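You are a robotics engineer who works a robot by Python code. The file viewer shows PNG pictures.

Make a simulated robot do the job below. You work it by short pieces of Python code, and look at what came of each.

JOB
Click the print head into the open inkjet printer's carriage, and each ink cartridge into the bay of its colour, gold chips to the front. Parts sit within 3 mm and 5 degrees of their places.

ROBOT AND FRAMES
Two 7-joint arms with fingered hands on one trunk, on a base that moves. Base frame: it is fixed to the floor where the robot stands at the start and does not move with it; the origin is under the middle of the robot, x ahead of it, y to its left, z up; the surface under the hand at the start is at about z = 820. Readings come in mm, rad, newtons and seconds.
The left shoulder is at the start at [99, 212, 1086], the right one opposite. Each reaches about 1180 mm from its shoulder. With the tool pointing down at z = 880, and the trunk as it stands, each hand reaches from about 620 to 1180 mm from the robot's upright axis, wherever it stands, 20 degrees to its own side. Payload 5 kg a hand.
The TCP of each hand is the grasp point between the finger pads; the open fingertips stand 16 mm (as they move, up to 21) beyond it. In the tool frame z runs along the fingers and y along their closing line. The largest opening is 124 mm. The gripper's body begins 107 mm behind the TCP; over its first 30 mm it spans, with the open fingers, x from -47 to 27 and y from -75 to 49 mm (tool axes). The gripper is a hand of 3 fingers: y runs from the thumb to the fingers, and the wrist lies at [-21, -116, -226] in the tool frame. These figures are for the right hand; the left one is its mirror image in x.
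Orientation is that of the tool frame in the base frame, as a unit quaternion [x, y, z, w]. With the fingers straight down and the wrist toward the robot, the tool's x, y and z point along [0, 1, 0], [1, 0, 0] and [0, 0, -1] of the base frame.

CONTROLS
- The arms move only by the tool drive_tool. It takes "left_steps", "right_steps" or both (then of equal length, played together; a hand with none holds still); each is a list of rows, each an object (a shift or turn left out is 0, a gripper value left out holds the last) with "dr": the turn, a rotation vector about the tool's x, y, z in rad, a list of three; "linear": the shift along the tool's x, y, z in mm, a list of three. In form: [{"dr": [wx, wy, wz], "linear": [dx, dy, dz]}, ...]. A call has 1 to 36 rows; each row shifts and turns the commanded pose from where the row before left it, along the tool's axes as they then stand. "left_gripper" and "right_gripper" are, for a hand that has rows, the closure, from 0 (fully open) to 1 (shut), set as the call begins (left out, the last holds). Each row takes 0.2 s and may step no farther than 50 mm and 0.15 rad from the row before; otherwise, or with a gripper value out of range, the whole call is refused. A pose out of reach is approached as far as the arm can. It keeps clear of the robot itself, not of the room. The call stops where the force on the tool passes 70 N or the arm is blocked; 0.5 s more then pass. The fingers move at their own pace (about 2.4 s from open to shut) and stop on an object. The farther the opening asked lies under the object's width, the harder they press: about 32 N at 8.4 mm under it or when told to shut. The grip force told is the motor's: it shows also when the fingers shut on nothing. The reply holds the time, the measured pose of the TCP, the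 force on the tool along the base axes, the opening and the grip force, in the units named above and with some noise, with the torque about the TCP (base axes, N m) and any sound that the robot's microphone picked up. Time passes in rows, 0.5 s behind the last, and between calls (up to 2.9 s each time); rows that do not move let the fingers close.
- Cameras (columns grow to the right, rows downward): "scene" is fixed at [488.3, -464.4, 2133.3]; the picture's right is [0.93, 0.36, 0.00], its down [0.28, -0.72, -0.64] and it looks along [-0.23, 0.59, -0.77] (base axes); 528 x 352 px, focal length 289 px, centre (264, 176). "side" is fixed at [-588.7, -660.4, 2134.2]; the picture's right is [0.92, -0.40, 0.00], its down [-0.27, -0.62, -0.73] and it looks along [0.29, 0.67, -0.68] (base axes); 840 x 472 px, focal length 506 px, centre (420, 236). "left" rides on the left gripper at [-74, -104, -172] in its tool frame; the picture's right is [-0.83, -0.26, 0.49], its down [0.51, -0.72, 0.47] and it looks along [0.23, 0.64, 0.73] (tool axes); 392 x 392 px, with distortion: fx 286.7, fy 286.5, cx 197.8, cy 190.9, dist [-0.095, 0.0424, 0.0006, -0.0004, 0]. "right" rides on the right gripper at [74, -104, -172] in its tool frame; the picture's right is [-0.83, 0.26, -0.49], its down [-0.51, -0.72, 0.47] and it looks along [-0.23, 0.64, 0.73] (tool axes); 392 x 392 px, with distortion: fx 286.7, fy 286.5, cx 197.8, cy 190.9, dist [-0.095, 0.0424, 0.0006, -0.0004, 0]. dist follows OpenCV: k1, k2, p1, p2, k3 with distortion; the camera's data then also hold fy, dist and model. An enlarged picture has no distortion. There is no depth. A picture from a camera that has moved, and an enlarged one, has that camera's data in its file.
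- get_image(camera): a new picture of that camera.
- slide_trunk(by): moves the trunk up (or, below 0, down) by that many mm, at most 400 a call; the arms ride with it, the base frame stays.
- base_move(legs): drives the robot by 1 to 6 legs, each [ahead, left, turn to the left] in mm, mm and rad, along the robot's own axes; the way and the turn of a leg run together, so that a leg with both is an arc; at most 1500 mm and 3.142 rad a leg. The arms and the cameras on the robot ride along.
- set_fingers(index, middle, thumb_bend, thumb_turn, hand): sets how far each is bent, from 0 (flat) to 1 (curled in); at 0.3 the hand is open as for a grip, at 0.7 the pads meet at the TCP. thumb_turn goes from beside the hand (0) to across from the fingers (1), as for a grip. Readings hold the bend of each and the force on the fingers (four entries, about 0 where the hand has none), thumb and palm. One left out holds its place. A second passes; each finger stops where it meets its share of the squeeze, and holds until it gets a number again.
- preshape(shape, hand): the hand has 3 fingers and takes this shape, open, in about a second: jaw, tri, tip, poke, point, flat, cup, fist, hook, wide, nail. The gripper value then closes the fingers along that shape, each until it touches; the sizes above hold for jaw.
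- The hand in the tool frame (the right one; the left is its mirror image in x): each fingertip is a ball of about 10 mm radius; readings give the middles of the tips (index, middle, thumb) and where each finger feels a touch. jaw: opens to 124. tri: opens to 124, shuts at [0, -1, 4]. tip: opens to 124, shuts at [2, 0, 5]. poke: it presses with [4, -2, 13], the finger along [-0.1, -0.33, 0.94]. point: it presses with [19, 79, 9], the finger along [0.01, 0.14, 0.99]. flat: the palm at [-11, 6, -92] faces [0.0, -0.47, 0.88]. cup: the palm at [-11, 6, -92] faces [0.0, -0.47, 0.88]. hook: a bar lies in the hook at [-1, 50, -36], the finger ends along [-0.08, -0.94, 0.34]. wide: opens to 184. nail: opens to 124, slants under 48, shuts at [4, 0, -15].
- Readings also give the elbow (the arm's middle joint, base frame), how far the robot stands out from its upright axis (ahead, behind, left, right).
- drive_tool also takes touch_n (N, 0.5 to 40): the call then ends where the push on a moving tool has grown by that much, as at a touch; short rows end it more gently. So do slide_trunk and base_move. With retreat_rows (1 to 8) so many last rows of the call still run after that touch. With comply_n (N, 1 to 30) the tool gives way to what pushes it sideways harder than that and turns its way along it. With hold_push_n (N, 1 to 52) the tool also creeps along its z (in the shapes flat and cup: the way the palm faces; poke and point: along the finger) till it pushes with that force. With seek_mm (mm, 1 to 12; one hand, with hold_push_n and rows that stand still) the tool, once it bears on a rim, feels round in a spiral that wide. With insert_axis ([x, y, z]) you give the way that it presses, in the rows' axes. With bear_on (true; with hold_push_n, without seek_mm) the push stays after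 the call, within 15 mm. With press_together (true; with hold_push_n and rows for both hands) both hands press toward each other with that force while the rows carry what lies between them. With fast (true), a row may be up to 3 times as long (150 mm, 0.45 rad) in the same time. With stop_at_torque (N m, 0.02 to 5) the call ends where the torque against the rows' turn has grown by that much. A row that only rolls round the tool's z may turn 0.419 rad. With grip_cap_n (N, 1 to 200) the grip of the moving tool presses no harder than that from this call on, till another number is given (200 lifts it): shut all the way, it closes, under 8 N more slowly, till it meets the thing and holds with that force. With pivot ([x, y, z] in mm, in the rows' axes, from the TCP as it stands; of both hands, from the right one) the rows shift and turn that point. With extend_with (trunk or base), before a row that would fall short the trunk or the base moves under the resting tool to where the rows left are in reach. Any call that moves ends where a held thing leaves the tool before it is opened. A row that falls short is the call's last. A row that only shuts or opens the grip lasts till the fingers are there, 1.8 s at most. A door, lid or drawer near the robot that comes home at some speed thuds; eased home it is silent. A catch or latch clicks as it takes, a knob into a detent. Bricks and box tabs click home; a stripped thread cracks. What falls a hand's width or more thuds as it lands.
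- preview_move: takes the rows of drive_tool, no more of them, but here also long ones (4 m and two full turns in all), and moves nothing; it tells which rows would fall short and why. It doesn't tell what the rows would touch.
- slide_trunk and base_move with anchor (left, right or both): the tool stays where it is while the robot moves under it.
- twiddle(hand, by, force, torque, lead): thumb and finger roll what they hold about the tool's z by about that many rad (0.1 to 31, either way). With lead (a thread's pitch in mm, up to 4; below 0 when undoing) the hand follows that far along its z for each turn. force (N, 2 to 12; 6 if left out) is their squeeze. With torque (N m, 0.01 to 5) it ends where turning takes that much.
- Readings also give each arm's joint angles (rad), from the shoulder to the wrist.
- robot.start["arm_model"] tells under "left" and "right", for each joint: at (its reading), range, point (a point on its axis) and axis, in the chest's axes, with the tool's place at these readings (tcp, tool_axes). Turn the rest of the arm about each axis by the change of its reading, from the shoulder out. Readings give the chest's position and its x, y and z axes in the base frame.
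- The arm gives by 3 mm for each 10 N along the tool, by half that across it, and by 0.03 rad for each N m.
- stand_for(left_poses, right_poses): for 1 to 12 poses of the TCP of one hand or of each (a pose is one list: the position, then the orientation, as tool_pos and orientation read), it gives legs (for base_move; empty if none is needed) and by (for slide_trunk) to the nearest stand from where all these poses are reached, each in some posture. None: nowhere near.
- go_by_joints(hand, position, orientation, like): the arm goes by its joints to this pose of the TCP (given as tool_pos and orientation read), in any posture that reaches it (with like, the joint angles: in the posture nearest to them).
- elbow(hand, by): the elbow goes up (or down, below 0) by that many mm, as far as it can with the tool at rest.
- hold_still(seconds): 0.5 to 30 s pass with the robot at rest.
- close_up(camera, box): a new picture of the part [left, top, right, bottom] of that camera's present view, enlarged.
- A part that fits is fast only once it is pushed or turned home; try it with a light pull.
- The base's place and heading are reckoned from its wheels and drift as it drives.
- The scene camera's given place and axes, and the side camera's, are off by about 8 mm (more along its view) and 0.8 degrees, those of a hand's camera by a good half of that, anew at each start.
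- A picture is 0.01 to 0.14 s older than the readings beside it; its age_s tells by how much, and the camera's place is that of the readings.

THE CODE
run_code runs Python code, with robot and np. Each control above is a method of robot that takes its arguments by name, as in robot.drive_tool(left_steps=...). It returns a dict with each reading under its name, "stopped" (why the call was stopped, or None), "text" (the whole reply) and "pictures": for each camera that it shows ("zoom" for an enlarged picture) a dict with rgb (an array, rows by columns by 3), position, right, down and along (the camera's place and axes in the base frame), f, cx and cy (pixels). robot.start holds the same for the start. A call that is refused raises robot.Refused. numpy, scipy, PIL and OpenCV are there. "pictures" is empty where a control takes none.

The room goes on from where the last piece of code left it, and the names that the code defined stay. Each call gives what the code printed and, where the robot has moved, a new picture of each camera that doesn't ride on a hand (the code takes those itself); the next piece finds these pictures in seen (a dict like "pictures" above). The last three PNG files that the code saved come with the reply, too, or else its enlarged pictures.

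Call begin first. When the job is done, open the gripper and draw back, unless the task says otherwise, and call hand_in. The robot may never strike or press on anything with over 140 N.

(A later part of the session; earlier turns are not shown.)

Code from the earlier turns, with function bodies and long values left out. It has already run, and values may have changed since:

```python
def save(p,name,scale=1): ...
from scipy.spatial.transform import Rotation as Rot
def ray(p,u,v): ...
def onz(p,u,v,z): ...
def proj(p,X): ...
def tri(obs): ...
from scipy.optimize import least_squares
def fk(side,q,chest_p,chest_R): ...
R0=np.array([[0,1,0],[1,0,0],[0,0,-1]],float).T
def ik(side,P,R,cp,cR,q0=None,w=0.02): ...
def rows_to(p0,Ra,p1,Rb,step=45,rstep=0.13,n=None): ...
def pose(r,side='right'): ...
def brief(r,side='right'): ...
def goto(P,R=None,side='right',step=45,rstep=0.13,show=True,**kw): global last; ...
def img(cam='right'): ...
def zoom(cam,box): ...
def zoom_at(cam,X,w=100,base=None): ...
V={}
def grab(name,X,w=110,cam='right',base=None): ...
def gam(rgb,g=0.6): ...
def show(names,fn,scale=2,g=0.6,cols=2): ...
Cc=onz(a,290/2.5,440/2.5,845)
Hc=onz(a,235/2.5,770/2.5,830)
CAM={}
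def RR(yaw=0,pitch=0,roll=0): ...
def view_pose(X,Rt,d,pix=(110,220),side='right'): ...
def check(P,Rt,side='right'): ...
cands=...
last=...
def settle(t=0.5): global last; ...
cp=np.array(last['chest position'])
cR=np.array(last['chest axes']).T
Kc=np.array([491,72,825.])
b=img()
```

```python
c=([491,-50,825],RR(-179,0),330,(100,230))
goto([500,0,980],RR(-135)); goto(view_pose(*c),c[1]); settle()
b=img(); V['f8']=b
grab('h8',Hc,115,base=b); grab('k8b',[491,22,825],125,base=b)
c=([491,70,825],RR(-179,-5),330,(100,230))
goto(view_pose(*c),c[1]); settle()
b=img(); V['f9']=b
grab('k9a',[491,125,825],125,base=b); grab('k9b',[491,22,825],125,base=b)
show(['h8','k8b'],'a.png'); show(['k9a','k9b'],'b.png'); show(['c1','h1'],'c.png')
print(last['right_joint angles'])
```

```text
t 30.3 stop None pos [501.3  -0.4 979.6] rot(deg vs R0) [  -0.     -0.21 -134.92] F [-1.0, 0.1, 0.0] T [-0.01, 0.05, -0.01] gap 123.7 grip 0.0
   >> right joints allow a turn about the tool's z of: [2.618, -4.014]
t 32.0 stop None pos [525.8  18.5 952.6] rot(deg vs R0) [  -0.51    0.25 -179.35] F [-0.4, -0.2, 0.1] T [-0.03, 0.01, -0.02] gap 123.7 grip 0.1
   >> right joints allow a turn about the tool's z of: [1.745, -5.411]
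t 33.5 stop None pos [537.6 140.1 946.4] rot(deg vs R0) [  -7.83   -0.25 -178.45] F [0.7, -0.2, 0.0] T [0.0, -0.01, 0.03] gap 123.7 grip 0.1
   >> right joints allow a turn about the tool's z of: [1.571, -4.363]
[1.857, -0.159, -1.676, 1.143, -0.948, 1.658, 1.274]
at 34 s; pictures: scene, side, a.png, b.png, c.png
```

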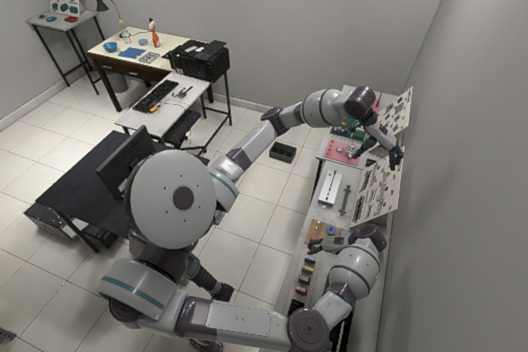

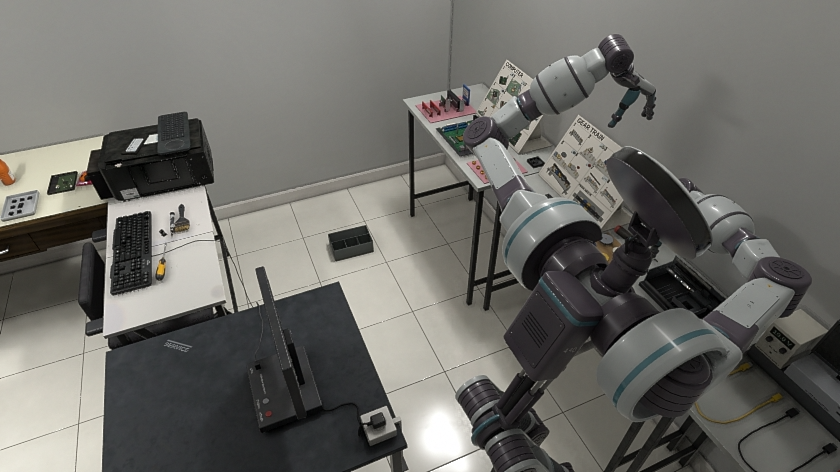

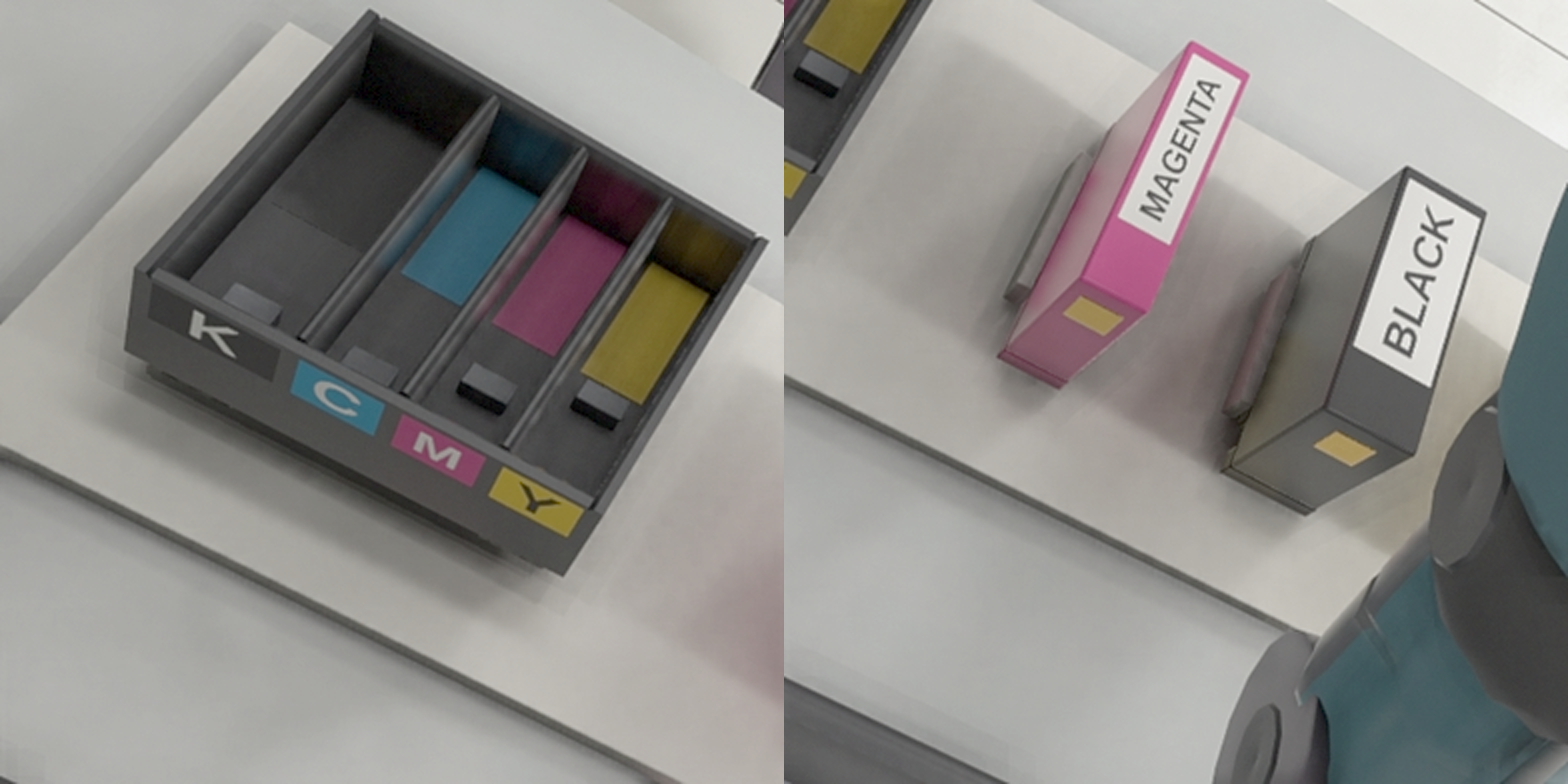

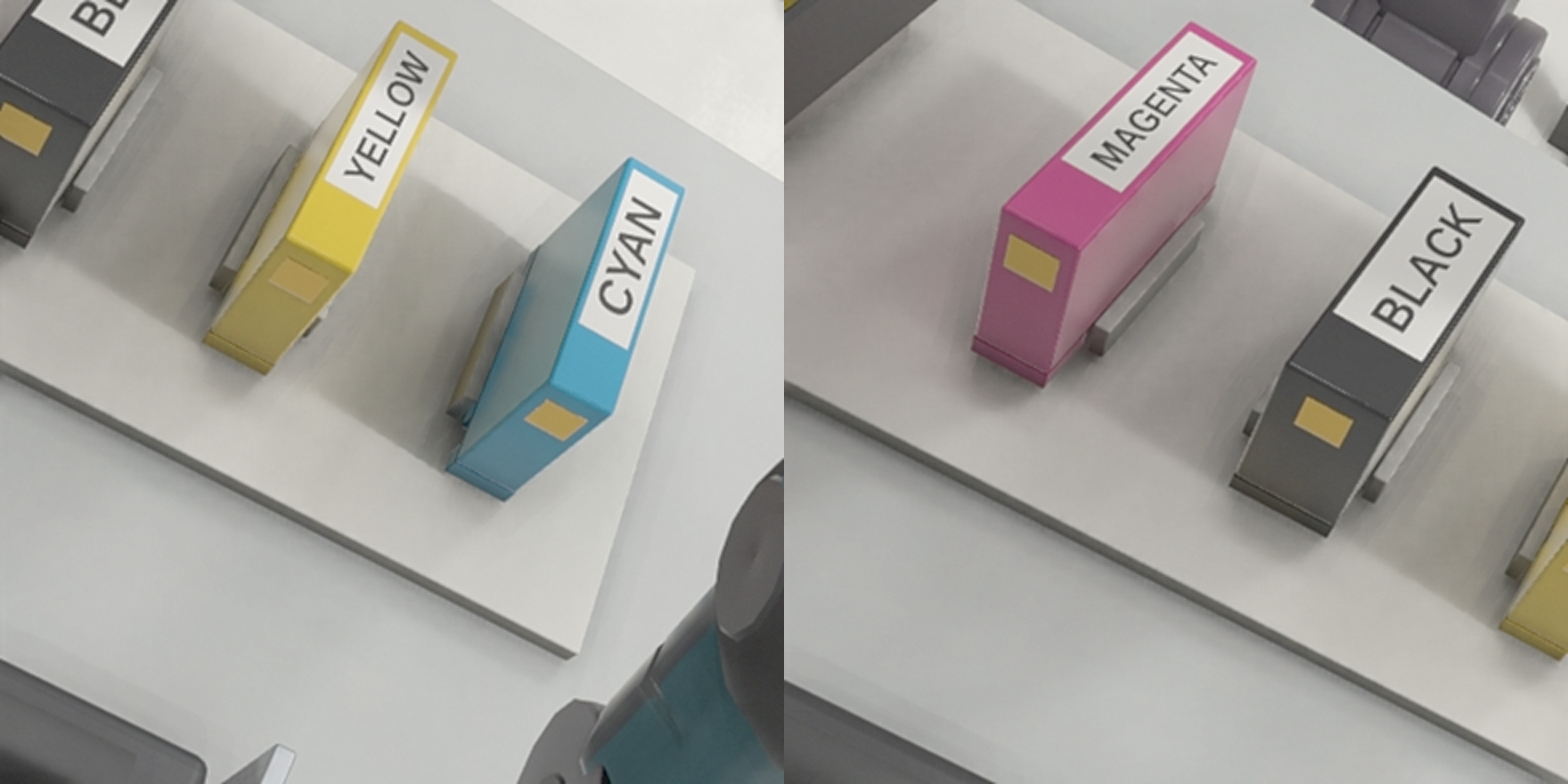

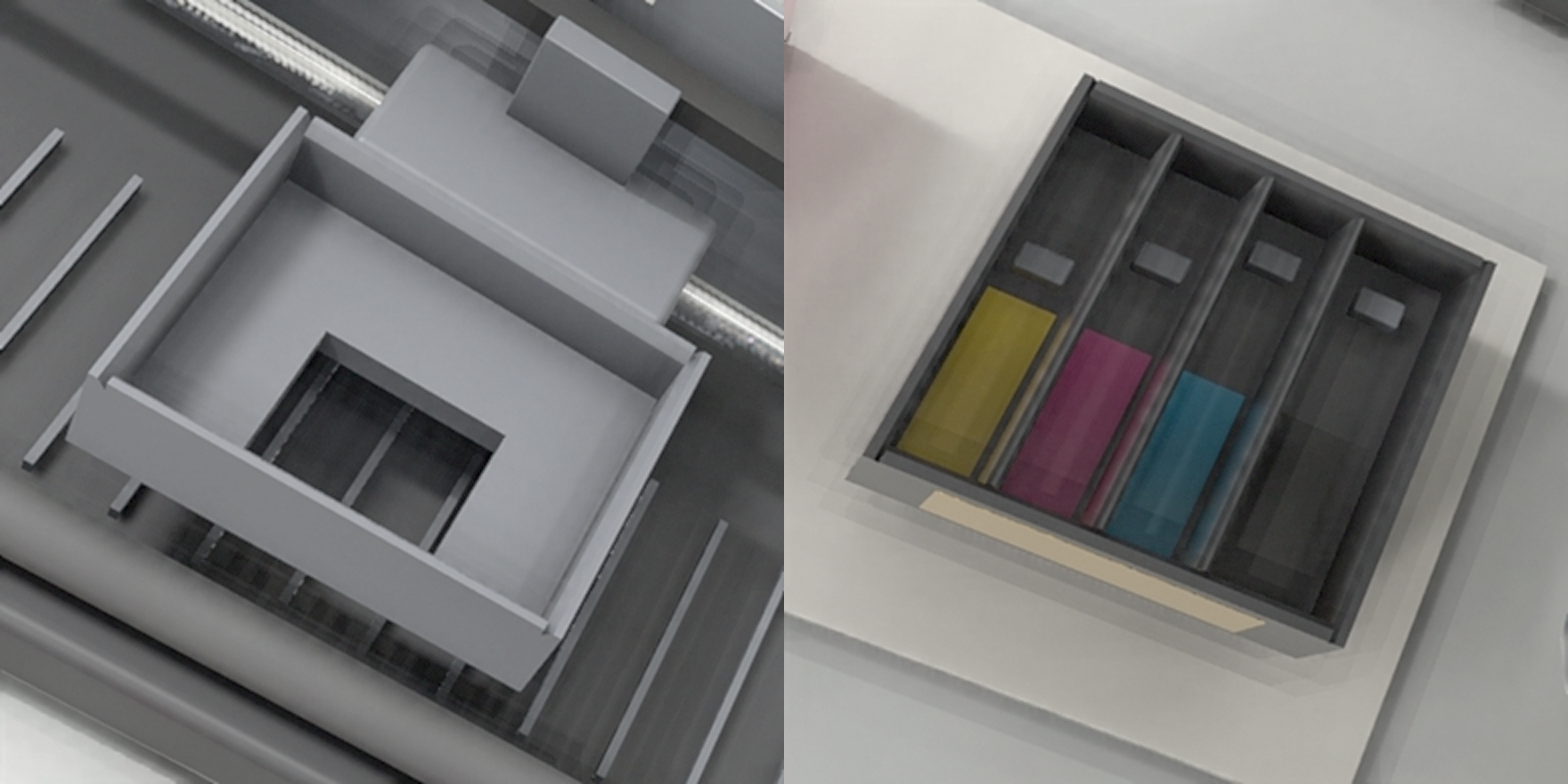

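```python
OBS={}
def add(view,off,pre='',sc=2,**pts):
    for k,(x,y) in pts.items():
        OBS[(view,pre+k)]=((x-off[0])/sc,(y-off[1])/sc)
Lp,Rp,BL,BR=(0,0),(784,0),(0,784),(784,784)
add('c1',Lp,hA=(326,331),hB=(505,435),fE=(288,180),fF=(657,401),oG=(66,439),oH=(520,691),rI=(89,374),rJ=(559,640),rK=(301,106),rL=(711,356),tT=(560,15),tU=(681,92),tV=(624,185),tW=(507,113))
add('c2',Lp,hA=(333,279),hB=(429,438),hD=(298,490),fE=(386,160),fF=(577,476),oG=(71,245),oH=(301,649),rI=(98,184),rJ=(343,601),rK=(419,99),rL=(644,463),tT=(665,120),tU=(736,228),tV=(660,293),tW=(592,190))
add('c3',Lp,hA=(280,394),hB=(469,508),hC=(181,545),hD=(378,656),fE=(247,203),fF=(648,451),rK=(242,144),rL=(694,427),tT=(523,43),tU=(665,138),tV=(617,211),tW=(485,127))
add('c4',Lp,hA=(356,393),hB=(571,402),fE=(221,263),fF=(666,296),oG=(200,625),oH=(728,616),rI=(211,565),rJ=(760,562),rK=(194,189),rL=(704,238),tV=(527,113),tW=(379,94))
add('c5',BL,hA=(358,1086),hB=(522,1183),fE=(314,967),fF=(648,1168),oG=(126,1155),oH=(554,1395),rI=(164,1071),rJ=(600,1324),rK=(333,895),rL=(699,1121),tT=(560,828),tU=(667,897),tV=(617,986),tW=(508,922))
add('c7',Lp,hB=(67,272),fF=(8,106),rJ=(412,258),rI=(53,672),oG=(52,724),hC=(94,537),oH=(398,321))
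add('h1',Rp,HA=(1087,73),HB=(1495,263),HC=(863,456),HD=(1343,646),HCb=(845,480),HDb=(1296,658),g1=(936,490),g2=(1266,624),g3=(1235,633),g4=(919,505),y1=(988,286),y2=(1056,314),m1=(1085,328),m2=(1151,355),c1=(1181,370),c2=(1244,396),bA=(1546,267))
add('h2',Rp,HA=(1131,23),HB=(1352,437),HD=(921,713),y1=(936,166),y2=(961,215),m1=(983,258),m2=(1009,314),c1=(1029,351),c2=(1059,415),bA=(1442,517))
add('h3',Rp,HB=(1436,360),HC=(834,541),HD=(1261,704),HAb=(1058,158),HBb=(1421,314),y1=(978,339),y2=(1040,363),m1=(1066,376),m2=(1126,399),c1=(1155,413),c2=(1212,436),bA=(1538,263))
add('h4',Rp,HA=(1005,235),HB=(1399,161),HC=(1063,630),HAb=(964,271),HCb=(1015,643),y2=(1093,419),m2=(1184,397),c2=(1269,374),bA=(1381,121))
add('h5',BR,HA=(1104,812),HB=(1517,1009),HC=(896,1172),HD=(1411,1381),HCb=(844,1250),HDb=(1333,1441),g1=(968,1218),g2=(1325,1362),g3=(1273,1410),g4=(926,1276),y1=(998,1039),y2=(1071,1071),m1=(1102,1086),m2=(1171,1117),c1=(1207,1131),c2=(1266,1157),bA=(1526,1068))
add('h7',Rp,HB=(1213,105),HD=(1480,258),HC=(1353,591),HA=(1042,426),HAb=(997,485),HCb=(1293,635),bA=(1113,90),y2=(1198,474),m2=(1235,400),c2=(1266,329),Mt2=(936,679),Ml2=(1013,723))
add('h8',Lp,HD=(371,9),HC=(768,240),HB=(135,266),HA=(599,515),HBb=(124,350),HAb=(563,576),c2=(401,272),c1=(461,305),m2=(494,322),m1=(556,356),y2=(581,371),y1=(641,405))
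add('k6a',Lp,'C',l1=(290,141),l2=(348,173),l3=(214,315),l4=(146,280),t1=(325,97),t2=(397,136),t3=(211,333),t4=(124,292),b3=(167,488),b4=(88,449))
add('k6a',Lp,'Y',l1=(574,296),l2=(630,324),l3=(530,478),l4=(470,446),t1=(602,250),t2=(667,287),t3=(527,496),t4=(453,459),b3=(460,629),b4=(387,595))
add('k6b',Rp,'K',l1=(1125,151),l2=(1208,197),l3=(1138,362),l4=(1045,313),t1=(1142,101),t2=(1233,151),t3=(1138,378),t4=(1034,323),b3=(1041,497),b4=(940,447))
add('k6b',Rp,'M',l1=(1391,297),l2=(1439,321),l3=(1393,493),l4=(1341,464),t1=(1398,243),t2=(1457,275),t3=(1396,512),t4=(1329,476),b3=(1282,613),b4=(1217,581))
add('k8b',Rp,'M',l3=(1194,53),l4=(1238,77),l1=(1170,244),l2=(1117,217),t3=(1192,40),t4=(1250,74),t1=(1147,314),t2=(1080,279),b1=(1060,389),b2=(998,357))
add('k8b',Rp,'K',l3=(1410,178),l4=(1479,218),l1=(1429,388),l2=(1353,347),t3=(1407,166),t4=(1487,211),t1=(1414,455),t2=(1325,407),b1=(1308,515),b2=(1220,470))
add('k9a',Lp,'Y',l3=(404,33),l4=(449,57),l1=(377,209),l2=(325,181),t3=(400,20),t4=(459,53),t1=(354,274),t2=(286,239),b1=(267,375),b2=(203,341))
add('k9a',Lp,'C',l3=(633,169),l4=(678,195),l1=(628,351),l2=(578,323),t3=(630,157),t4=(685,189),t1=(613,416),t2=(550,382),b1=(506,501),b2=(446,469))
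add('k9b',Rp,'M',l3=(1193,33),l4=(1243,62),l1=(1121,192),l2=(1061,158),t3=(1192,22),t4=(1257,61),t1=(1079,250),t2=(1001,208),b1=(1045,388),b2=(972,349))
add('k9b',Rp,'K',l3=(1438,177),l4=(1514,221),l1=(1421,362),l2=(1334,314),t3=(1436,166),t4=(1525,218),t1=(1391,421),t2=(1289,362),b1=(1328,537),b2=(1229,484))
def camR(p): 
    return Rot.from_matrix(np.array([p['right'],p['down'],p['along']]).T).as_matrix()
views=sorted({v for v,_ in OBS}); stn={v:v[1] for v in views}; stations=sorted(set(stn.values()))
# nominal mount
ms=[(V[v]['tool'][1].T@(V[v]['position']-V[v]['tool'][0]),V[v]['tool'][1].T@camR(V[v])) for v in views]
mp=np.mean([m[0] for m in ms],0); mR=Rot.from_matrix([m[1] for m in ms]).mean().as_matrix()
print('nominal mount',mp,np.std([m[0] for m in ms],0),np.degrees(np.std([Rot.from_matrix(mR.T@m[1]).as_rotvec() for m in ms],0)))
for v in views: print(v,V[v]['position'],V[v]['tool'][0]+V[v]['tool'][1]@mp)
```

```text
nominal mount [  73.29 -104.59 -171.9 ] [0.91 0.8  0.72] [0.08 0.09 0.09]
c1 [ 415.9  -49.5 1172.6] [ 415.21  -48.89 1171.91]
c2 [ 450.4 -126.3 1136.6] [ 450.65 -126.26 1137.32]
c3 [ 572.2  -49.4 1163.5] [ 570.92  -48.9  1164.12]
c4 [ 462.1   23.8 1138.6] [ 461.57   23.   1138.23]
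c5 [ 359.7  -49.3 1093.1] [ 359.49  -47.92 1092.7 ]
c7 [ 531.4   78.4 1146.2] [ 531.98   78.33 1146.4 ]
h1 [ 415.9  -49.5 1172.6] [ 415.21  -48.89 1171.91]
h2 [ 450.4 -126.3 1136.6] [ 450.65 -126.26 1137.32]
h3 [ 572.2  -49.4 1163.5] [ 570.92  -48.9  1164.12]
h4 [ 462.1   23.8 1138.6] [ 461.57   23.   1138.23]
h5 [ 359.7  -49.3 1093.1] [ 359.49  -47.92 1092.7 ]
h7 [ 531.4   78.4 1146.2] [ 531.98   78.33 1146.4 ]
h8 [ 632.5  -55.2 1124.5] [ 631.95  -53.73 1123.95]
k6a [ 299.5   76.6 1094.7] [ 299.5    77.17 1094.07]
k6b [ 299.5   76.6 1094.7] [ 299.5    77.17 1094.07]
k8b [ 632.5  -55.2 1124.5] [ 631.95  -53.73 1123.95]
k9a [ 658.3   68.  1107.6] [ 656.72   69.05 1109.36]
k9b [ 658.3   68.  1107.6] [ 656.72   69.05 1109.36]
at 34 s; pictures: none, as the robot has not moved
```

```python
# station tool poses: mean of tool reading and camera-derived reading
def tool_from_cam(p,mp=mp,mR=mR):
    Rt=camR(p)@mR.T; return p['position']-Rt@mp,Rt
ST={}
for s in stations:
    vs=[v for v in views if stn[v]==s]
    ps=[V[v]['tool'] for v in vs]+[tool_from_cam(V[v]) for v in vs]
    ST[s]=(np.mean([p[0] for p in ps],0),Rot.from_matrix([p[1] for p in ps]).mean().as_matrix())
names=sorted({n for _,n in OBS if len({stn[v] for v,m in OBS if m==n})>=2})
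X0=np.array([tri([(V[v],*uv) for (v,m),uv in OBS.items() if m==n])[0] for n in names])
obs=[(v,names.index(n),uv) for (v,n),uv in OBS.items() if n in names]
def unpack(x):
    return x[:3],x[3:6],x[6:6+6*len(stations)].reshape(-1,6),x[6+6*len(stations):].reshape(-1,3)
def cams(x):
    dm,dr,ds,X=unpack(x); out={}
    for i,s in enumerate(stations):
        Rt=Rot.from_rotvec(ds[i,3:]).as_matrix()@ST[s][1]; pt=ST[s][0]+ds[i,:3]
        out[s]=(pt+Rt@(mp+dm),Rt@mR@Rot.from_rotvec(dr).as_matrix())
    return out
def res(x):
    dm,dr,ds,X=unpack(x); C=cams(x); r=[]
    for v,j,uv in obs:
        o,Rc=C[stn[v]]; c=Rc.T@(X[j]-o); p=V[v]
        r+=[(p['f']*c[0]/c[2]+p['cx']+.5-uv[0])/.7,(p['f']*c[1]/c[2]+p['cy']+.5-uv[1])/.7]
    return np.r_[r,dm/4,dr/np.radians(.5),(ds[:,:3]/.6).ravel(),(ds[:,3:]/np.radians(.15)).ravel()]
x0=np.r_[np.zeros(6+6*len(stations)),X0.ravel()]
sol=least_squares(res,x0,loss='soft_l1',x_scale='jac',max_nfev=40)
dm,dr,ds,X=unpack(sol.x); rr=res(sol.x)[:2*len(obs)].reshape(-1,2)*.7
print('rms',rr.std(),'mount',dm,np.degrees(dr)); print(np.c_[ds[:,:3],np.degrees(ds[:,3:])])
cov=np.linalg.inv(sol.jac.T@sol.jac); print('sd mount',np.sqrt(np.diag(cov))[:3],np.degrees(np.sqrt(np.diag(cov))[3:6]))
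print([(o[0],names[o[1]],np.round(e,1)) for o,e in zip(obs,rr) if np.linalg.norm(e)>1.5])
PT=dict(zip(names,X))
for n in names: print(n,PT[n])
MOUNT={'right':(mp+dm,mR@Rot.from_rotvec(dr).as_matrix())}
```

```text
rms 0.6065025470750307 mount [ 0.05 -5.25 -4.94] [-0.03  0.07 -0.06]
[[-0.35  0.41 -0.04 -0.04 -0.02 -0.01]
 [-0.09 -0.29  0.04  0.    0.    0.01]
 [ 0.19 -0.36  1.1  -0.14  0.07 -0.07]
 [ 0.33  0.09 -0.34  0.17 -0.07 -0.01]
 [-0.17  0.37 -0.37  0.01  0.1  -0.01]
 [ 0.11 -0.32 -0.01 -0.03 -0.06 -0.01]
 [ 0.23 -0.24  0.25 -0.02 -0.06  0.01]
 [-0.55  0.48 -0.53  0.08  0.    0.06]
 [ 0.19 -0.04  0.28 -0.02  0.09  0.09]]
sd mount [0.71 0.83 2.08] [0.16 0.14 0.16]
[('c2', 'fF', array([3.6, 4.6])), ('c2', 'rI', array([ 0.9, -1.2])), ('c4', 'fE', array([-3.1, -0.1])), ('c5', 'tV', array([-2.5, -0.1])), ('h2', 'y2', array([2.6, 6.1])), ('h2', 'm1', array([-1.6, -0.5])), ('h2', 'm2', array([1.1, 3. ])), ('h5', 'm2', array([-0.8, -1.5])), ('h5', 'c1', array([-1.8, -1. ])), ('h5', 'bA', array([1.7, 1.3])), ('h7', 'HA', array([-0.7,  1.9])), ('k8b', 'Ml4', array([0.9, 1.3]))]
Cl1 [491.75 152.04 869.  ]
Cl2 [491.8  142.05 868.92]
Cl3 [455.68 141.38 868.96]
Cl4 [455.49 151.47 869.06]
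Ct1 [504.3  153.53 868.41]
Ct2 [504.62 140.98 868.44]
Ct3 [453.09 140.1  868.42]
Ct4 [452.57 152.65 868.19]
HA [510.42 -52.35 863.59]
HAb [510.42 -52.04 837.77]
HB [ 511.38 -123.94  863.51]
HBb [ 513.3  -122.85  841.66]
HC [452.8  -52.99 863.48]
HCb [452.8  -52.86 837.09]
HD [ 453.71 -124.78  863.57]
HDb [ 453.71 -124.86  837.37]
Kb1 [506.05  56.61 827.14]
Kb2 [505.93  37.49 826.4 ]
Kl1 [493.2   54.89 868.98]
Kl2 [493.42  38.98 868.79]
Kl3 [456.88  38.51 868.94]
Kl4 [456.77  54.27 869.15]
Kt1 [505.55  56.23 868.41]
Kt2 [505.67  38.06 868.62]
Kt3 [454.6   37.25 868.56]
Kt4 [454.41  55.32 868.94]
Mb1 [506.48   3.64 826.03]
Mb2 [506.93  -9.21 826.66]
Ml1 [493.67   1.85 868.99]
Ml2 [494.14  -8.15 869.15]
Ml3 [457.54  -8.43 868.8 ]
Ml4 [457.59   1.14 869.08]
Mt1 [506.44   3.32 868.26]
Mt2 [506.74  -9.24 868.25]
Mt3 [454.99  -9.93 868.28]
Mt4 [455.05   2.55 868.43]
Yl1 [492.27 102.16 869.01]
Yl2 [492.77  92.19 869.17]
Yl3 [456.26  91.66 868.91]
Yl4 [455.94 101.27 869.4 ]
Yt1 [505.1  103.37 868.36]
Yt2 [505.43  90.97 867.96]
Yt3 [453.55  90.33 868.29]
Yt4 [453.15 102.4  868.49]
bA [ 527.57 -142.56  824.34]
c1 [481.99 -88.31 846.18]
c2 [482.13 -98.7  846.15]
fE [653.25  -2.93 869.94]
fF [652.92 -74.74 869.99]
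g1 [452.87 -63.68 859.37]
g2 [ 453.19 -113.67  860.2 ]
g3 [ 453.22 -114.07  840.59]
g4 [453.16 -63.75 838.41]
hA [630.21 -22.01 869.4 ]
hB [630.09 -55.41 869.45]
hC [602.73 -22.03 869.63]
hD [602.65 -55.21 869.67]
m1 [481.73 -72.07 846.13]
m2 [481.84 -82.78 846.42]
oG [592.45   0.9  863.45]
oH [591.71 -78.14 863.94]
rI [592.16   0.88 883.27]
rJ [591.9  -77.84 883.22]
rK [657.06   0.54 883.46]
rL [656.54 -78.28 883.47]
tT [685.92 -26.85 904.9 ]
tU [685.72 -50.86 904.99]
tV [679.85 -50.79 884.22]
tW [679.87 -27.2  884.01]
y1 [481.65 -56.2  846.06]
y2 [481.8  -67.08 846.23]
at 34 s; pictures: none, as the robot has not moved
```

```python
goto([520,20,1000],RR(-179))
def grip(g,side='right',n=1,**kw):
    global last
    last=robot.drive_tool(**{side+'_steps':[{} for _ in range(n)],side+'_gripper':g},**kw); return last
ims=[]
for shape in ['tip','tri','jaw']:
    last=robot.preshape(shape=shape,hand='right'); print(shape,last['right_finger_gap'],last['right_fingertips'],last['right_bend'])
    for g in [0.3,0.42,0.5,0.58,0.7]:
        grip(g); print('  ',g,last['right_finger_gap'],last['right_fingertips'],last['right_bend'])
        if g==0.58: ims.append(zoom('right',[100,120,320,340]))
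show(ims,'a.png',scale=1.5,cols=3)
```

```text
t 35.0 stop None pos [519.5  18.9 998.7] rot(deg vs R0) [  -0.      0.51 -179.19] F [-0.1, 0.3, 0.0] T [-0.01, -0.02, -0.03] gap 123.7 grip 0.1
   >> right joints allow a turn about the tool's z of: [2.443, -4.538]
tip 122.0 [[2.0, 68.8, 4.7], [-12.4, -4.0, -52.3], [0.4, -72.0, 2.3]] [0.3, 0.91, 0.3, 0.97]
   0.3 88.8 [[-0.1, 51.8, 4.7], [-12.7, -3.6, -57.4], [-0.5, -53.9, 4.3]] [0.42, 0.93, 0.42, 0.99]
   0.42 74.3 [[0.8, 46.8, 5.0], [-12.9, -4.0, -57.0], [-0.1, -47.0, 3.7]] [0.46, 0.93, 0.46, 1.0]
   0.5 60.9 [[0.1, 40.2, 4.8], [-13.2, -5.0, -57.3], [0.2, -40.6, 4.0]] [0.49, 0.93, 0.51, 1.0]
   0.58 51.5 [[-0.9, 35.0, 5.2], [-12.4, -4.1, -58.0], [-0.3, -36.9, 3.5]] [0.53, 0.93, 0.53, 1.0]
   0.7 37.6 [[0.6, 27.5, 4.9], [-12.9, -5.5, -56.5], [-0.4, -28.9, 2.9]] [0.58, 0.93, 0.59, 1.0]
tri 120.0 [[11.2, 69.8, 3.5], [-13.0, 64.8, 5.4], [0.8, -72.1, 1.9]] [0.31, 0.34, 0.3, 0.97]
   0.3 85.1 [[12.6, 51.5, 5.6], [-13.4, 51.4, 5.2], [-0.8, -51.8, 3.6]] [0.42, 0.43, 0.43, 0.99]
   0.42 71.4 [[11.4, 47.0, 4.9], [-13.1, 46.5, 4.6], [-0.2, -46.3, 4.4]] [0.47, 0.47, 0.47, 1.0]
   0.5 61.3 [[12.1, 39.8, 4.8], [-13.3, 40.5, 5.4], [-0.4, -41.8, 3.8]] [0.5, 0.5, 0.5, 1.0]
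   0.58 51.4 [[13.3, 34.8, 5.3], [-12.0, 35.6, 3.1], [0.6, -36.0, 4.5]] [0.53, 0.53, 0.54, 1.0]
   0.7 35.0 [[11.6, 27.1, 5.3], [-12.3, 27.7, 5.0], [-0.1, -27.2, 3.0]] [0.58, 0.58, 0.59, 1.0]
jaw 117.4 [[8.6, 67.0, 4.2], [-15.7, 70.1, 5.3], [0.2, -71.4, 2.2]] [0.32, 0.31, 0.33, 0.98]
   0.3 86.7 [[9.0, 53.4, 5.2], [-15.5, 52.7, 3.9], [0.1, -54.5, 3.9]] [0.42, 0.42, 0.42, 0.99]
   0.42 71.0 [[8.0, 44.7, 5.8], [-15.2, 44.7, 5.3], [-0.3, -46.0, 3.8]] [0.47, 0.47, 0.47, 1.0]
   0.5 61.4 [[7.8, 39.2, 4.3], [-15.8, 40.0, 5.5], [-0.2, -41.0, 3.5]] [0.5, 0.5, 0.5, 1.0]
   0.58 50.5 [[7.4, 35.2, 5.4], [-14.8, 36.7, 4.8], [0.1, -36.2, 4.3]] [0.53, 0.53, 0.54, 1.0]
   0.7 34.6 [[8.6, 26.0, 5.4], [-14.6, 27.9, 5.2], [-0.1, -26.9, 3.1]] [0.6, 0.58, 0.59, 1.0]
at 56 s; pictures: scene, side, a.png
```

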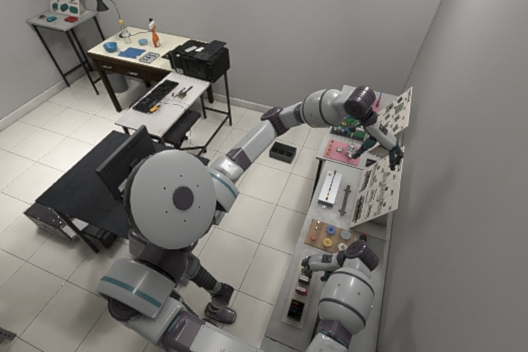

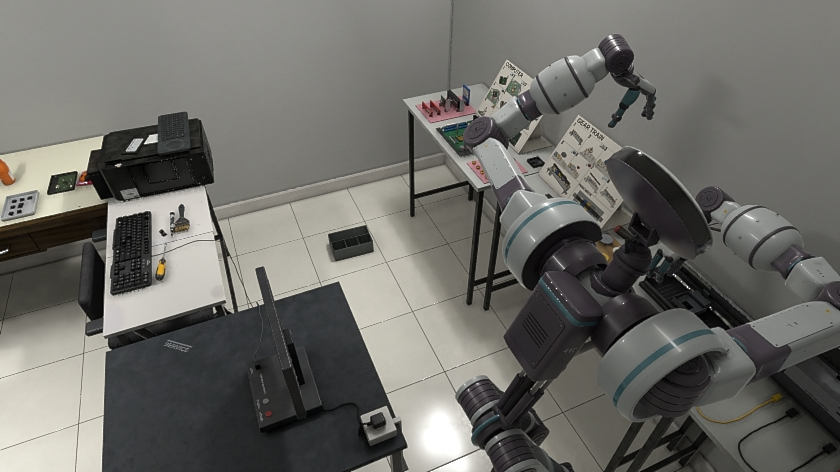

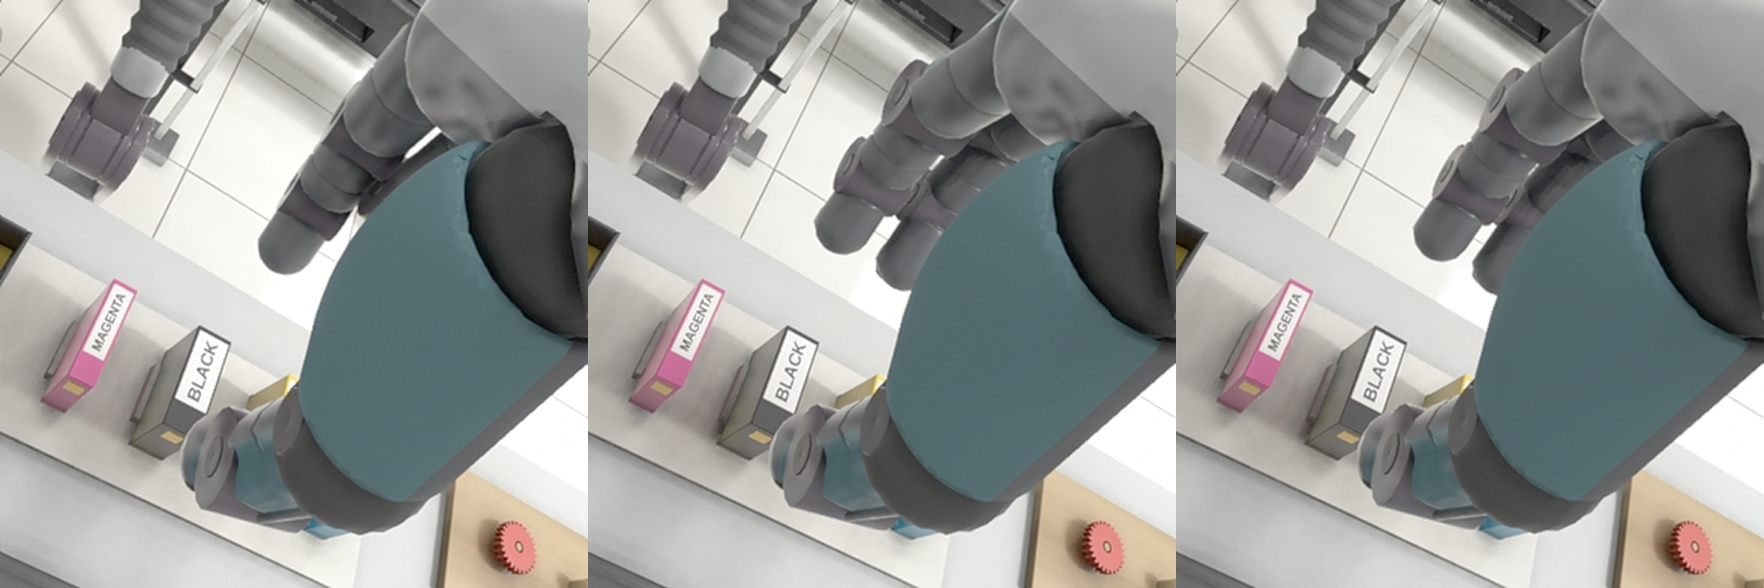

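```python
zs=zoom('scene',[290,120,440,270]); zd=zoom('side',[540,100,690,250])
save(zs,'a.png',2); save(zd,'b.png',1.5)
bl=img('left'); save(bl,'c.png',2)
print(bl['position'])
```

```text
[ 498.3  326.9 1489.9]
at 56 s; pictures: a.png, b.png, c.png
```

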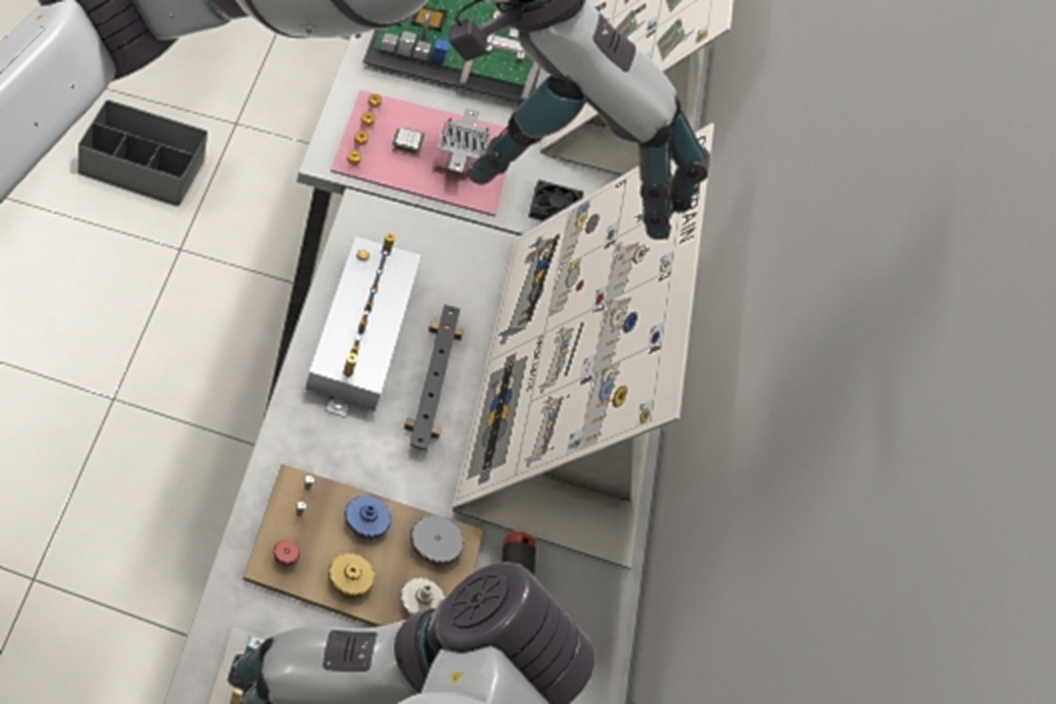

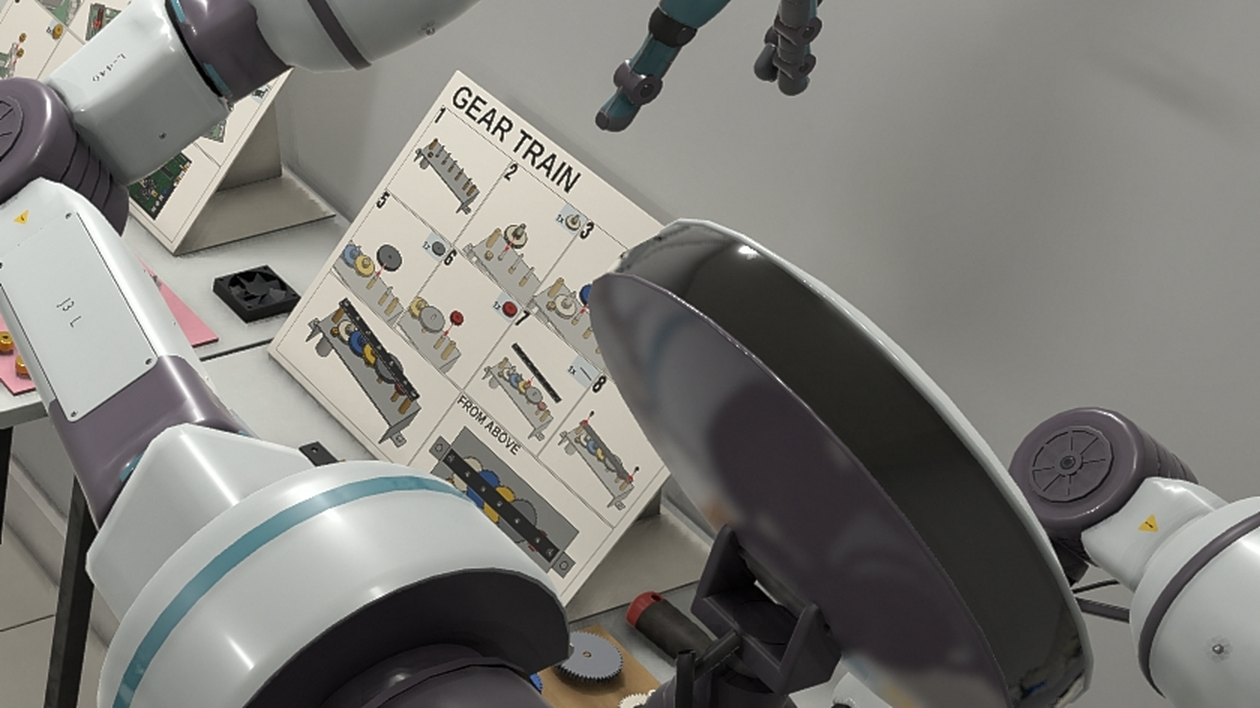

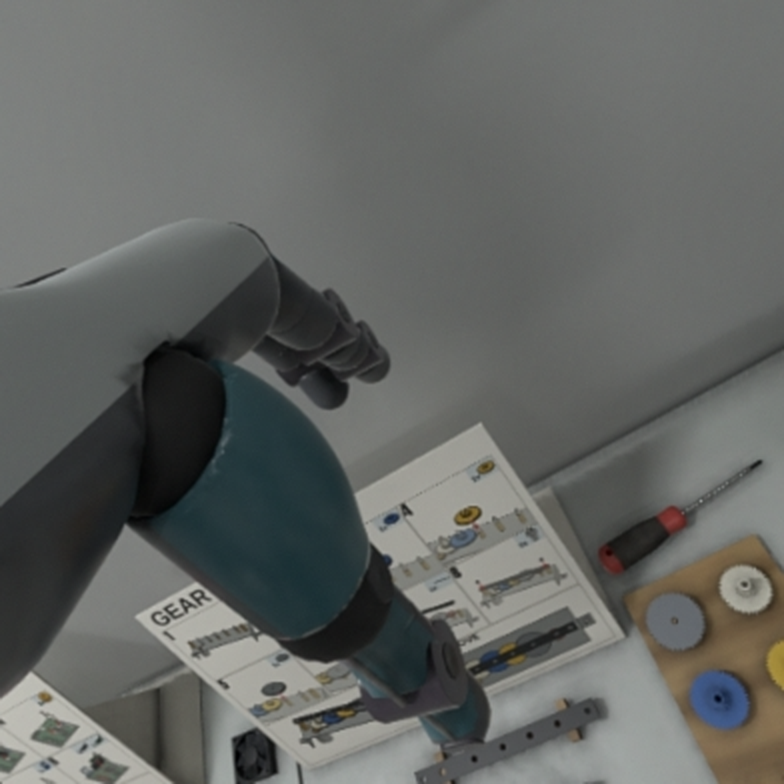

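```python
print('poster br',tri([(zs,453/2,510/2),(bl,626/2,636/2)]))
print('poster tr',tri([(zs,680/2,418/2),(bl,481/2,421/2)]))
print('poster tl',tri([(zs,714/2,123/2),(bl,134/2,615/2),(zd,458/1.5,70/1.5)]))
print('table back',onz(zs,632/2,650/2,820),'front',onz(zs,215/2,570/2,820))
cp=np.array(last['chest position']); cR=np.array(last['chest axes']).T
def obs_pose(C,T,roll,pix=(300,200),side='left'):
    c,Rc=CAM[side]; v=np.array([(pix[0]-197.8)/286.7,(pix[1]-190.9)/286.5,1]); v/=np.linalg.norm(v)
    vt=Rc@v; d=np.array(T,float)-C; d/=np.linalg.norm(d)
    # roll 0: tool z as far down as possible
    def frame(a,b):
        b=b-a*(a@b); b/=np.linalg.norm(b); return np.array([a,b,np.cross(a,b)]).T
    Rt=Rot.from_rotvec(d*np.radians(roll)).as_matrix()@frame(d,np.array([0,0,-1.]))@frame(vt,np.array([0,0,1.])).T
    return np.array(C)-Rt@c,Rt
for C in ([560,260,1000],[480,230,1000]):
  print('cam',C)
  for roll in range(-180,180,30):
    P,Rt=obs_pose(np.array(C,float),[624,-39,900],roll)
    best=None
    for q0 in [last['left_joint angles'],[1.5,.8,-1.2,1.8,1.5,-1.,0],[1.5,.8,-1.5,1.8,0,1.,0],[1.5,.8,-1.5,1.8,2,-1.,2]]:
        a_=ik('left',P,Rt,cp,cR,np.array(q0))
        if best is None or (a_[1]<1 and a_[2]>best[2]) or (best[1]>1 and a_[1]<best[1]): best=a_
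    print(roll,'P',np.round(P),'wrist',np.round(P+Rt@[21,-116,-226]),'thumb',np.round(P+Rt@[0,-72,2]),'fing',np.round(P+Rt@[0,72,2]),best[0],'e%.0f m%.2f'%best[1:3],np.round(best[3]))
```

```text
poster br (array([629.87, 400.11, 781.42]), [7.357857967483448, 7.357857967483362])
poster tr (array([ 788.37,  401.45, 1051.98]), [1.7123954137010928, 1.7123954137010402])
poster tl (array([ 792.88,  843.19, 1047.12]), [7.497716615757387, 9.294553357574818, 3.033305005622227])
table back [831.97 281.5  820.  ] front [410.82 215.79 820.  ]
cam [560, 260, 1000]
-180 P [517.  60. 939.] wrist [ 455.  297. 1009.] thumb [ 521.   73. 1010.] fing [514.  43. 870.] [ 0.36  1.27 -0.4   2.07 -0.89  0.79 -1.35] e0 m0.44 [  88.  516. 1124.]
-150 P [525.  75. 900.] wrist [469. 315. 965.] thumb [497.  83. 965.] fing [553.  63. 834.] [ 0.26  1.03 -0.19  1.96 -1.12  0.94 -1.8 ] e0 m0.55 [  59.  470. 1027.]
-120 P [553.  91. 870.] wrist [505. 332. 936.] thumb [498. 100. 916.] fing [607.  78. 824.] [ 0.31  0.77 -0.03  1.82  1.83 -1.15  0.85] e0 m0.69 [ 66. 394. 934.]
-90 P [593. 103. 859.] wrist [552. 345. 928.] thumb [525. 119. 876.] fing [660.  83. 842.] [ 0.44  0.7  -0.05  1.69  1.84 -1.18  0.29] e0 m0.82 [109. 370. 916.]
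-60 P [635. 108. 870.] wrist [598. 349. 945.] thumb [570. 136. 855.] fing [699.  78. 882.] [ 1.42  1.18 -1.57  1.6  -0.11  0.71  2.21] e0 m0.79 [ 243.  493. 1168.]
-30 P [667. 106. 899.] wrist [630. 344. 981.] thumb [621. 145. 860.] fing [713.  63. 935.] [ 1.31  1.15 -1.32  1.57 -0.24  0.78  1.85] e0 m0.94 [ 245.  486. 1147.]
0 P [681.  95. 939.] wrist [ 641.  331. 1027.] thumb [664. 145. 889.] fing [699.  43. 985.] [ 1.22  1.14 -1.1   1.62 -0.37  0.84  1.51] e0 m0.89 [ 240.  484. 1134.]
30 P [673.  80. 978.] wrist [ 627.  313. 1071.] thumb [688. 135. 934.] fing [ 660.   23. 1020.] [ 1.14  1.15 -0.94  1.73 -0.47  0.88  1.13] e0 m0.79 [ 225.  488. 1131.]
60 P [ 645.   64. 1008.] wrist [ 592.  296. 1100.] thumb [686. 118. 983.] fing [ 606.    8. 1031.] [ 1.08  1.21 -0.87  1.86 -0.53  0.88  0.7 ] e0 m0.65 [ 202.  500. 1142.]
90 P [ 605.   52. 1019.] wrist [ 545.  283. 1108.] thumb [ 660.   99. 1023.] fing [ 553.    3. 1013.] [ 0.99  1.28 -0.82  2.   -0.57  0.86  0.21] e0 m0.51 [ 171.  514. 1161.]
120 P [ 563.   47. 1008.] wrist [ 499.  279. 1091.] thumb [ 615.   82. 1044.] fing [514.   8. 973.] [ 0.85  1.35 -0.77  2.09 -0.63  0.81 -0.32] e0 m0.42 [ 141.  525. 1176.]
150 P [531.  50. 979.] wrist [ 466.  284. 1055.] thumb [ 564.   73. 1039.] fing [500.  23. 920.] [ 0.66  1.38 -0.69  2.12 -0.7   0.76 -0.88] e0 m0.39 [ 118.  528. 1178.]
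cam [480, 230, 1000]
-180 P [494.  26. 939.] wrist [ 369.  237. 1009.] thumb [ 494.   40. 1010.] fing [496.   8. 870.] [ 0.34  1.4  -0.59  2.29 -1.01  0.26 -1.16] e0 m0.22 [  85.  531. 1178.]
-150 P [498.  43. 899.] wrist [378. 258. 965.] thumb [468.  43. 965.] fing [528.  39. 834.] [ 0.07  1.19 -0.26  2.19 -1.26  0.4  -1.57] e0 m0.32 [  34.  504. 1096.]
-120 P [520.  65. 870.] wrist [407. 284. 936.] thumb [465.  59. 916.] fing [575.  68. 824.] [ 0.06  0.85 -0.02  2.06 -1.44  0.71 -2.08] e0 m0.45 [-12. 423. 973.]
-90 P [555.  88. 859.] wrist [448. 309. 928.] thumb [485.  85. 876.] fing [625.  88. 841.] [ 1.3   1.36 -1.64  1.95  0.42  0.3   2.19] e0 m0.57 [ 167.  523. 1194.]
-60 P [594. 105. 870.] wrist [491. 326. 945.] thumb [524. 113. 855.] fing [664.  94. 882.] [ 1.19  1.33 -1.42  1.87  0.23  0.36  1.9 ] e0 m0.65 [ 170.  519. 1180.]
-30 P [626. 111. 899.] wrist [524. 330. 981.] thumb [570. 136. 860.] fing [682.  84. 934.] [ 1.1   1.31 -1.22  1.85  0.03  0.42  1.63] e0 m0.67 [ 171.  517. 1171.]
0 P [642. 105. 938.] wrist [ 539.  321. 1027.] thumb [612. 148. 889.] fing [673.  60. 985.] [ 1.02  1.31 -1.02  1.89 -0.18  0.46  1.36] e0 m0.63 [ 167.  517. 1165.]
30 P [638.  89. 978.] wrist [ 530.  300. 1071.] thumb [638. 145. 934.] fing [ 641.   30. 1020.] [ 0.91  1.31 -0.82  1.98 -0.39  0.48  1.08] e0 m0.53 [ 156.  518. 1161.]
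60 P [ 616.   66. 1008.] wrist [ 501.  273. 1100.] thumb [641. 129. 983.] fing [ 594.    1. 1030.] [ 0.77  1.32 -0.65  2.1  -0.58  0.49  0.78] e0 m0.41 [ 139.  521. 1160.]
90 P [ 581.   43. 1019.] wrist [ 459.  248. 1108.] thumb [ 620.  103. 1023.] fing [ 544.  -19. 1013.] [ 0.67  1.36 -0.59  2.23 -0.7   0.46  0.37] e0 m0.29 [ 122.  527. 1174.]
120 P [ 542.   26. 1008.] wrist [ 416.  231. 1091.] thumb [ 582.   75. 1043.] fing [506. -25. 973.] [ 0.59  1.41 -0.61  2.32 -0.8   0.38 -0.11] e0 m0.20 [ 108.  532. 1193.]
150 P [510.  20. 979.] wrist [ 383.  227. 1055.] thumb [ 536.   52. 1039.] fing [488. -15. 920.] [ 0.52  1.44 -0.67  2.34 -0.9   0.3  -0.64] e0 m0.17 [ 100.  534. 1200.]
at 56 s; pictures: none, as the robot has not moved
```

```python
goto([560,-50,1000],RR(-90)); goto([610,-60,990],RR(0))
Pobs,Robs=obs_pose(np.array([510,290,1020.]),[624,-39,900],0,pix=(300,200))
Ph=Pobs+[-110,120,230]
check(Pobs,Robs,'left'); check(Ph,Robs,'left')
print(robot.preview_move(left_steps=rows_to(*pose(last,'left'),Ph,Robs,n=1)+rows_to(Ph,Robs,Pobs,Robs,n=1))['text'])
print(last['left_joint angles'])
```

```text
t 58.7 stop None pos [558.5 -50.5 999.5] rot(deg vs R0) [ -0.09   0.09 -89.89] F [0.6, 0.2, -0.3] T [-0.02, 0.0, 0.01] gap 37.0 grip 0.1
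   >> right joints allow a turn about the tool's z of: [3.316, -2.793]
t 61.7 stop None pos [611.9 -60.4 991.1] rot(deg vs R0) [-0.16  0.    0.  ] F [0.5, 0.2, 0.9] T [-0.02, 0.01, 0.01] gap 37.0 grip 0.1
   >> right joints allow a turn about the tool's z of: [5.061, -1.047]
P [650. 142. 956.] q [ 0.58  0.69  0.08  1.74  1.92 -1.24 -1.06] err 0.0 margin 0.77 elbow [158. 370. 923.] tips [[666.0, 89.0, 1000.0], [689.0, 97.0, 999.0], [626.0, 190.0, 907.0]]
P [ 540.  262. 1186.] q [ 0.49  0.95  0.5   1.91  2.19 -1.41 -0.76] err 0.0 margin 0.60 elbow [ 116.  460. 1016.] tips [[556.0, 209.0, 1230.0], [579.0, 217.0, 1229.0], [516.0, 310.0, 1137.0]]
every row is in reach
left fingertips at the last pose, as now bent (base frame): [[666.0, 88.0, 1003.0], [689.0, 96.0, 1001.0], [627.0, 189.0, 909.0]]
[1.613, 1.442, -0.559, 1.841, 1.468, -1.602, 0.337]
at 62 s; pictures: scene, side
```

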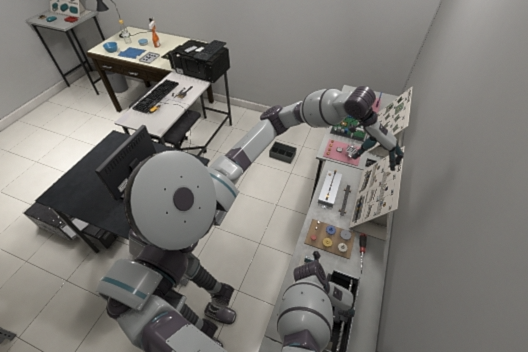

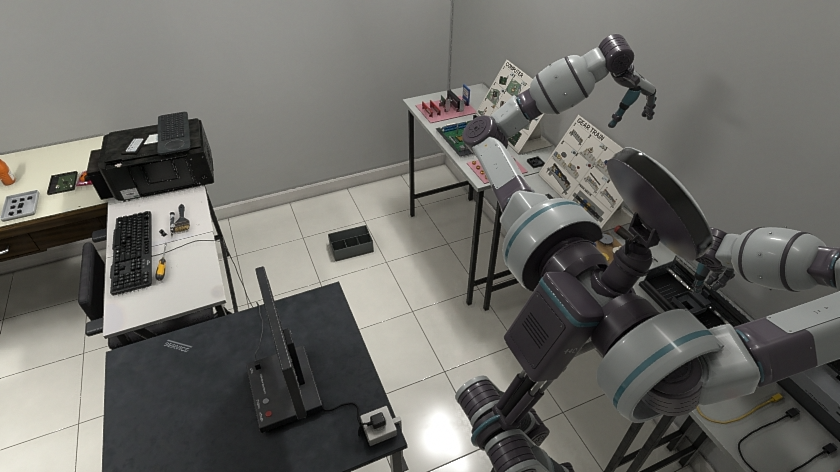

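```python
last=robot.preshape(shape='fist',hand='left')
goto(Ph,Robs,side='left'); print(last['left_joint angles'],last['left_elbow'])
goto(Pobs+[-20,20,40],Robs,side='left',step=30); print(last['left_joint angles'],last['left_elbow'])
settle()
bl=img('left'); save(bl,'a.png',2.5)
```

```text
t 66.3 stop None pos [ 540.7  262.1 1186. ] rot(deg vs R0) [-26.92 -34.43 -62.66] F [0.1, -0.5, -0.3] T [-0.04, 0.0, -0.01] gap 0.0 grip 0.1
   >> left joints allow a turn about the tool's z of: [0.349, -3.491]
[2.08, 1.71, -1.653, 1.906, 2.88, -1.004, -1.36] [34.3, 540.8, 1270.2]
t 68.0 stop None pos [ 577.1  221.6 1105.8] rot(deg vs R0) [-27.07 -34.23 -62.69] F [0.7, 0.1, -0.5] T [0.0, -0.04, 0.01] gap 0.0 grip 0.1
   >> left hand out of reach, approached as far as the arm can: row 4 (row 4: joint 3, 5 at its end (1 is at the shoulder); short by 21.0 mm and 0.0 rad)
   >> left joints allow a turn about the tool's z of: [0.0, -0.873]
[2.744, 1.632, -2.445, 1.902, 2.882, -0.883, -1.475] [80.6, 540.4, 1247.8]
at 68 s; pictures: scene, side, a.png
```

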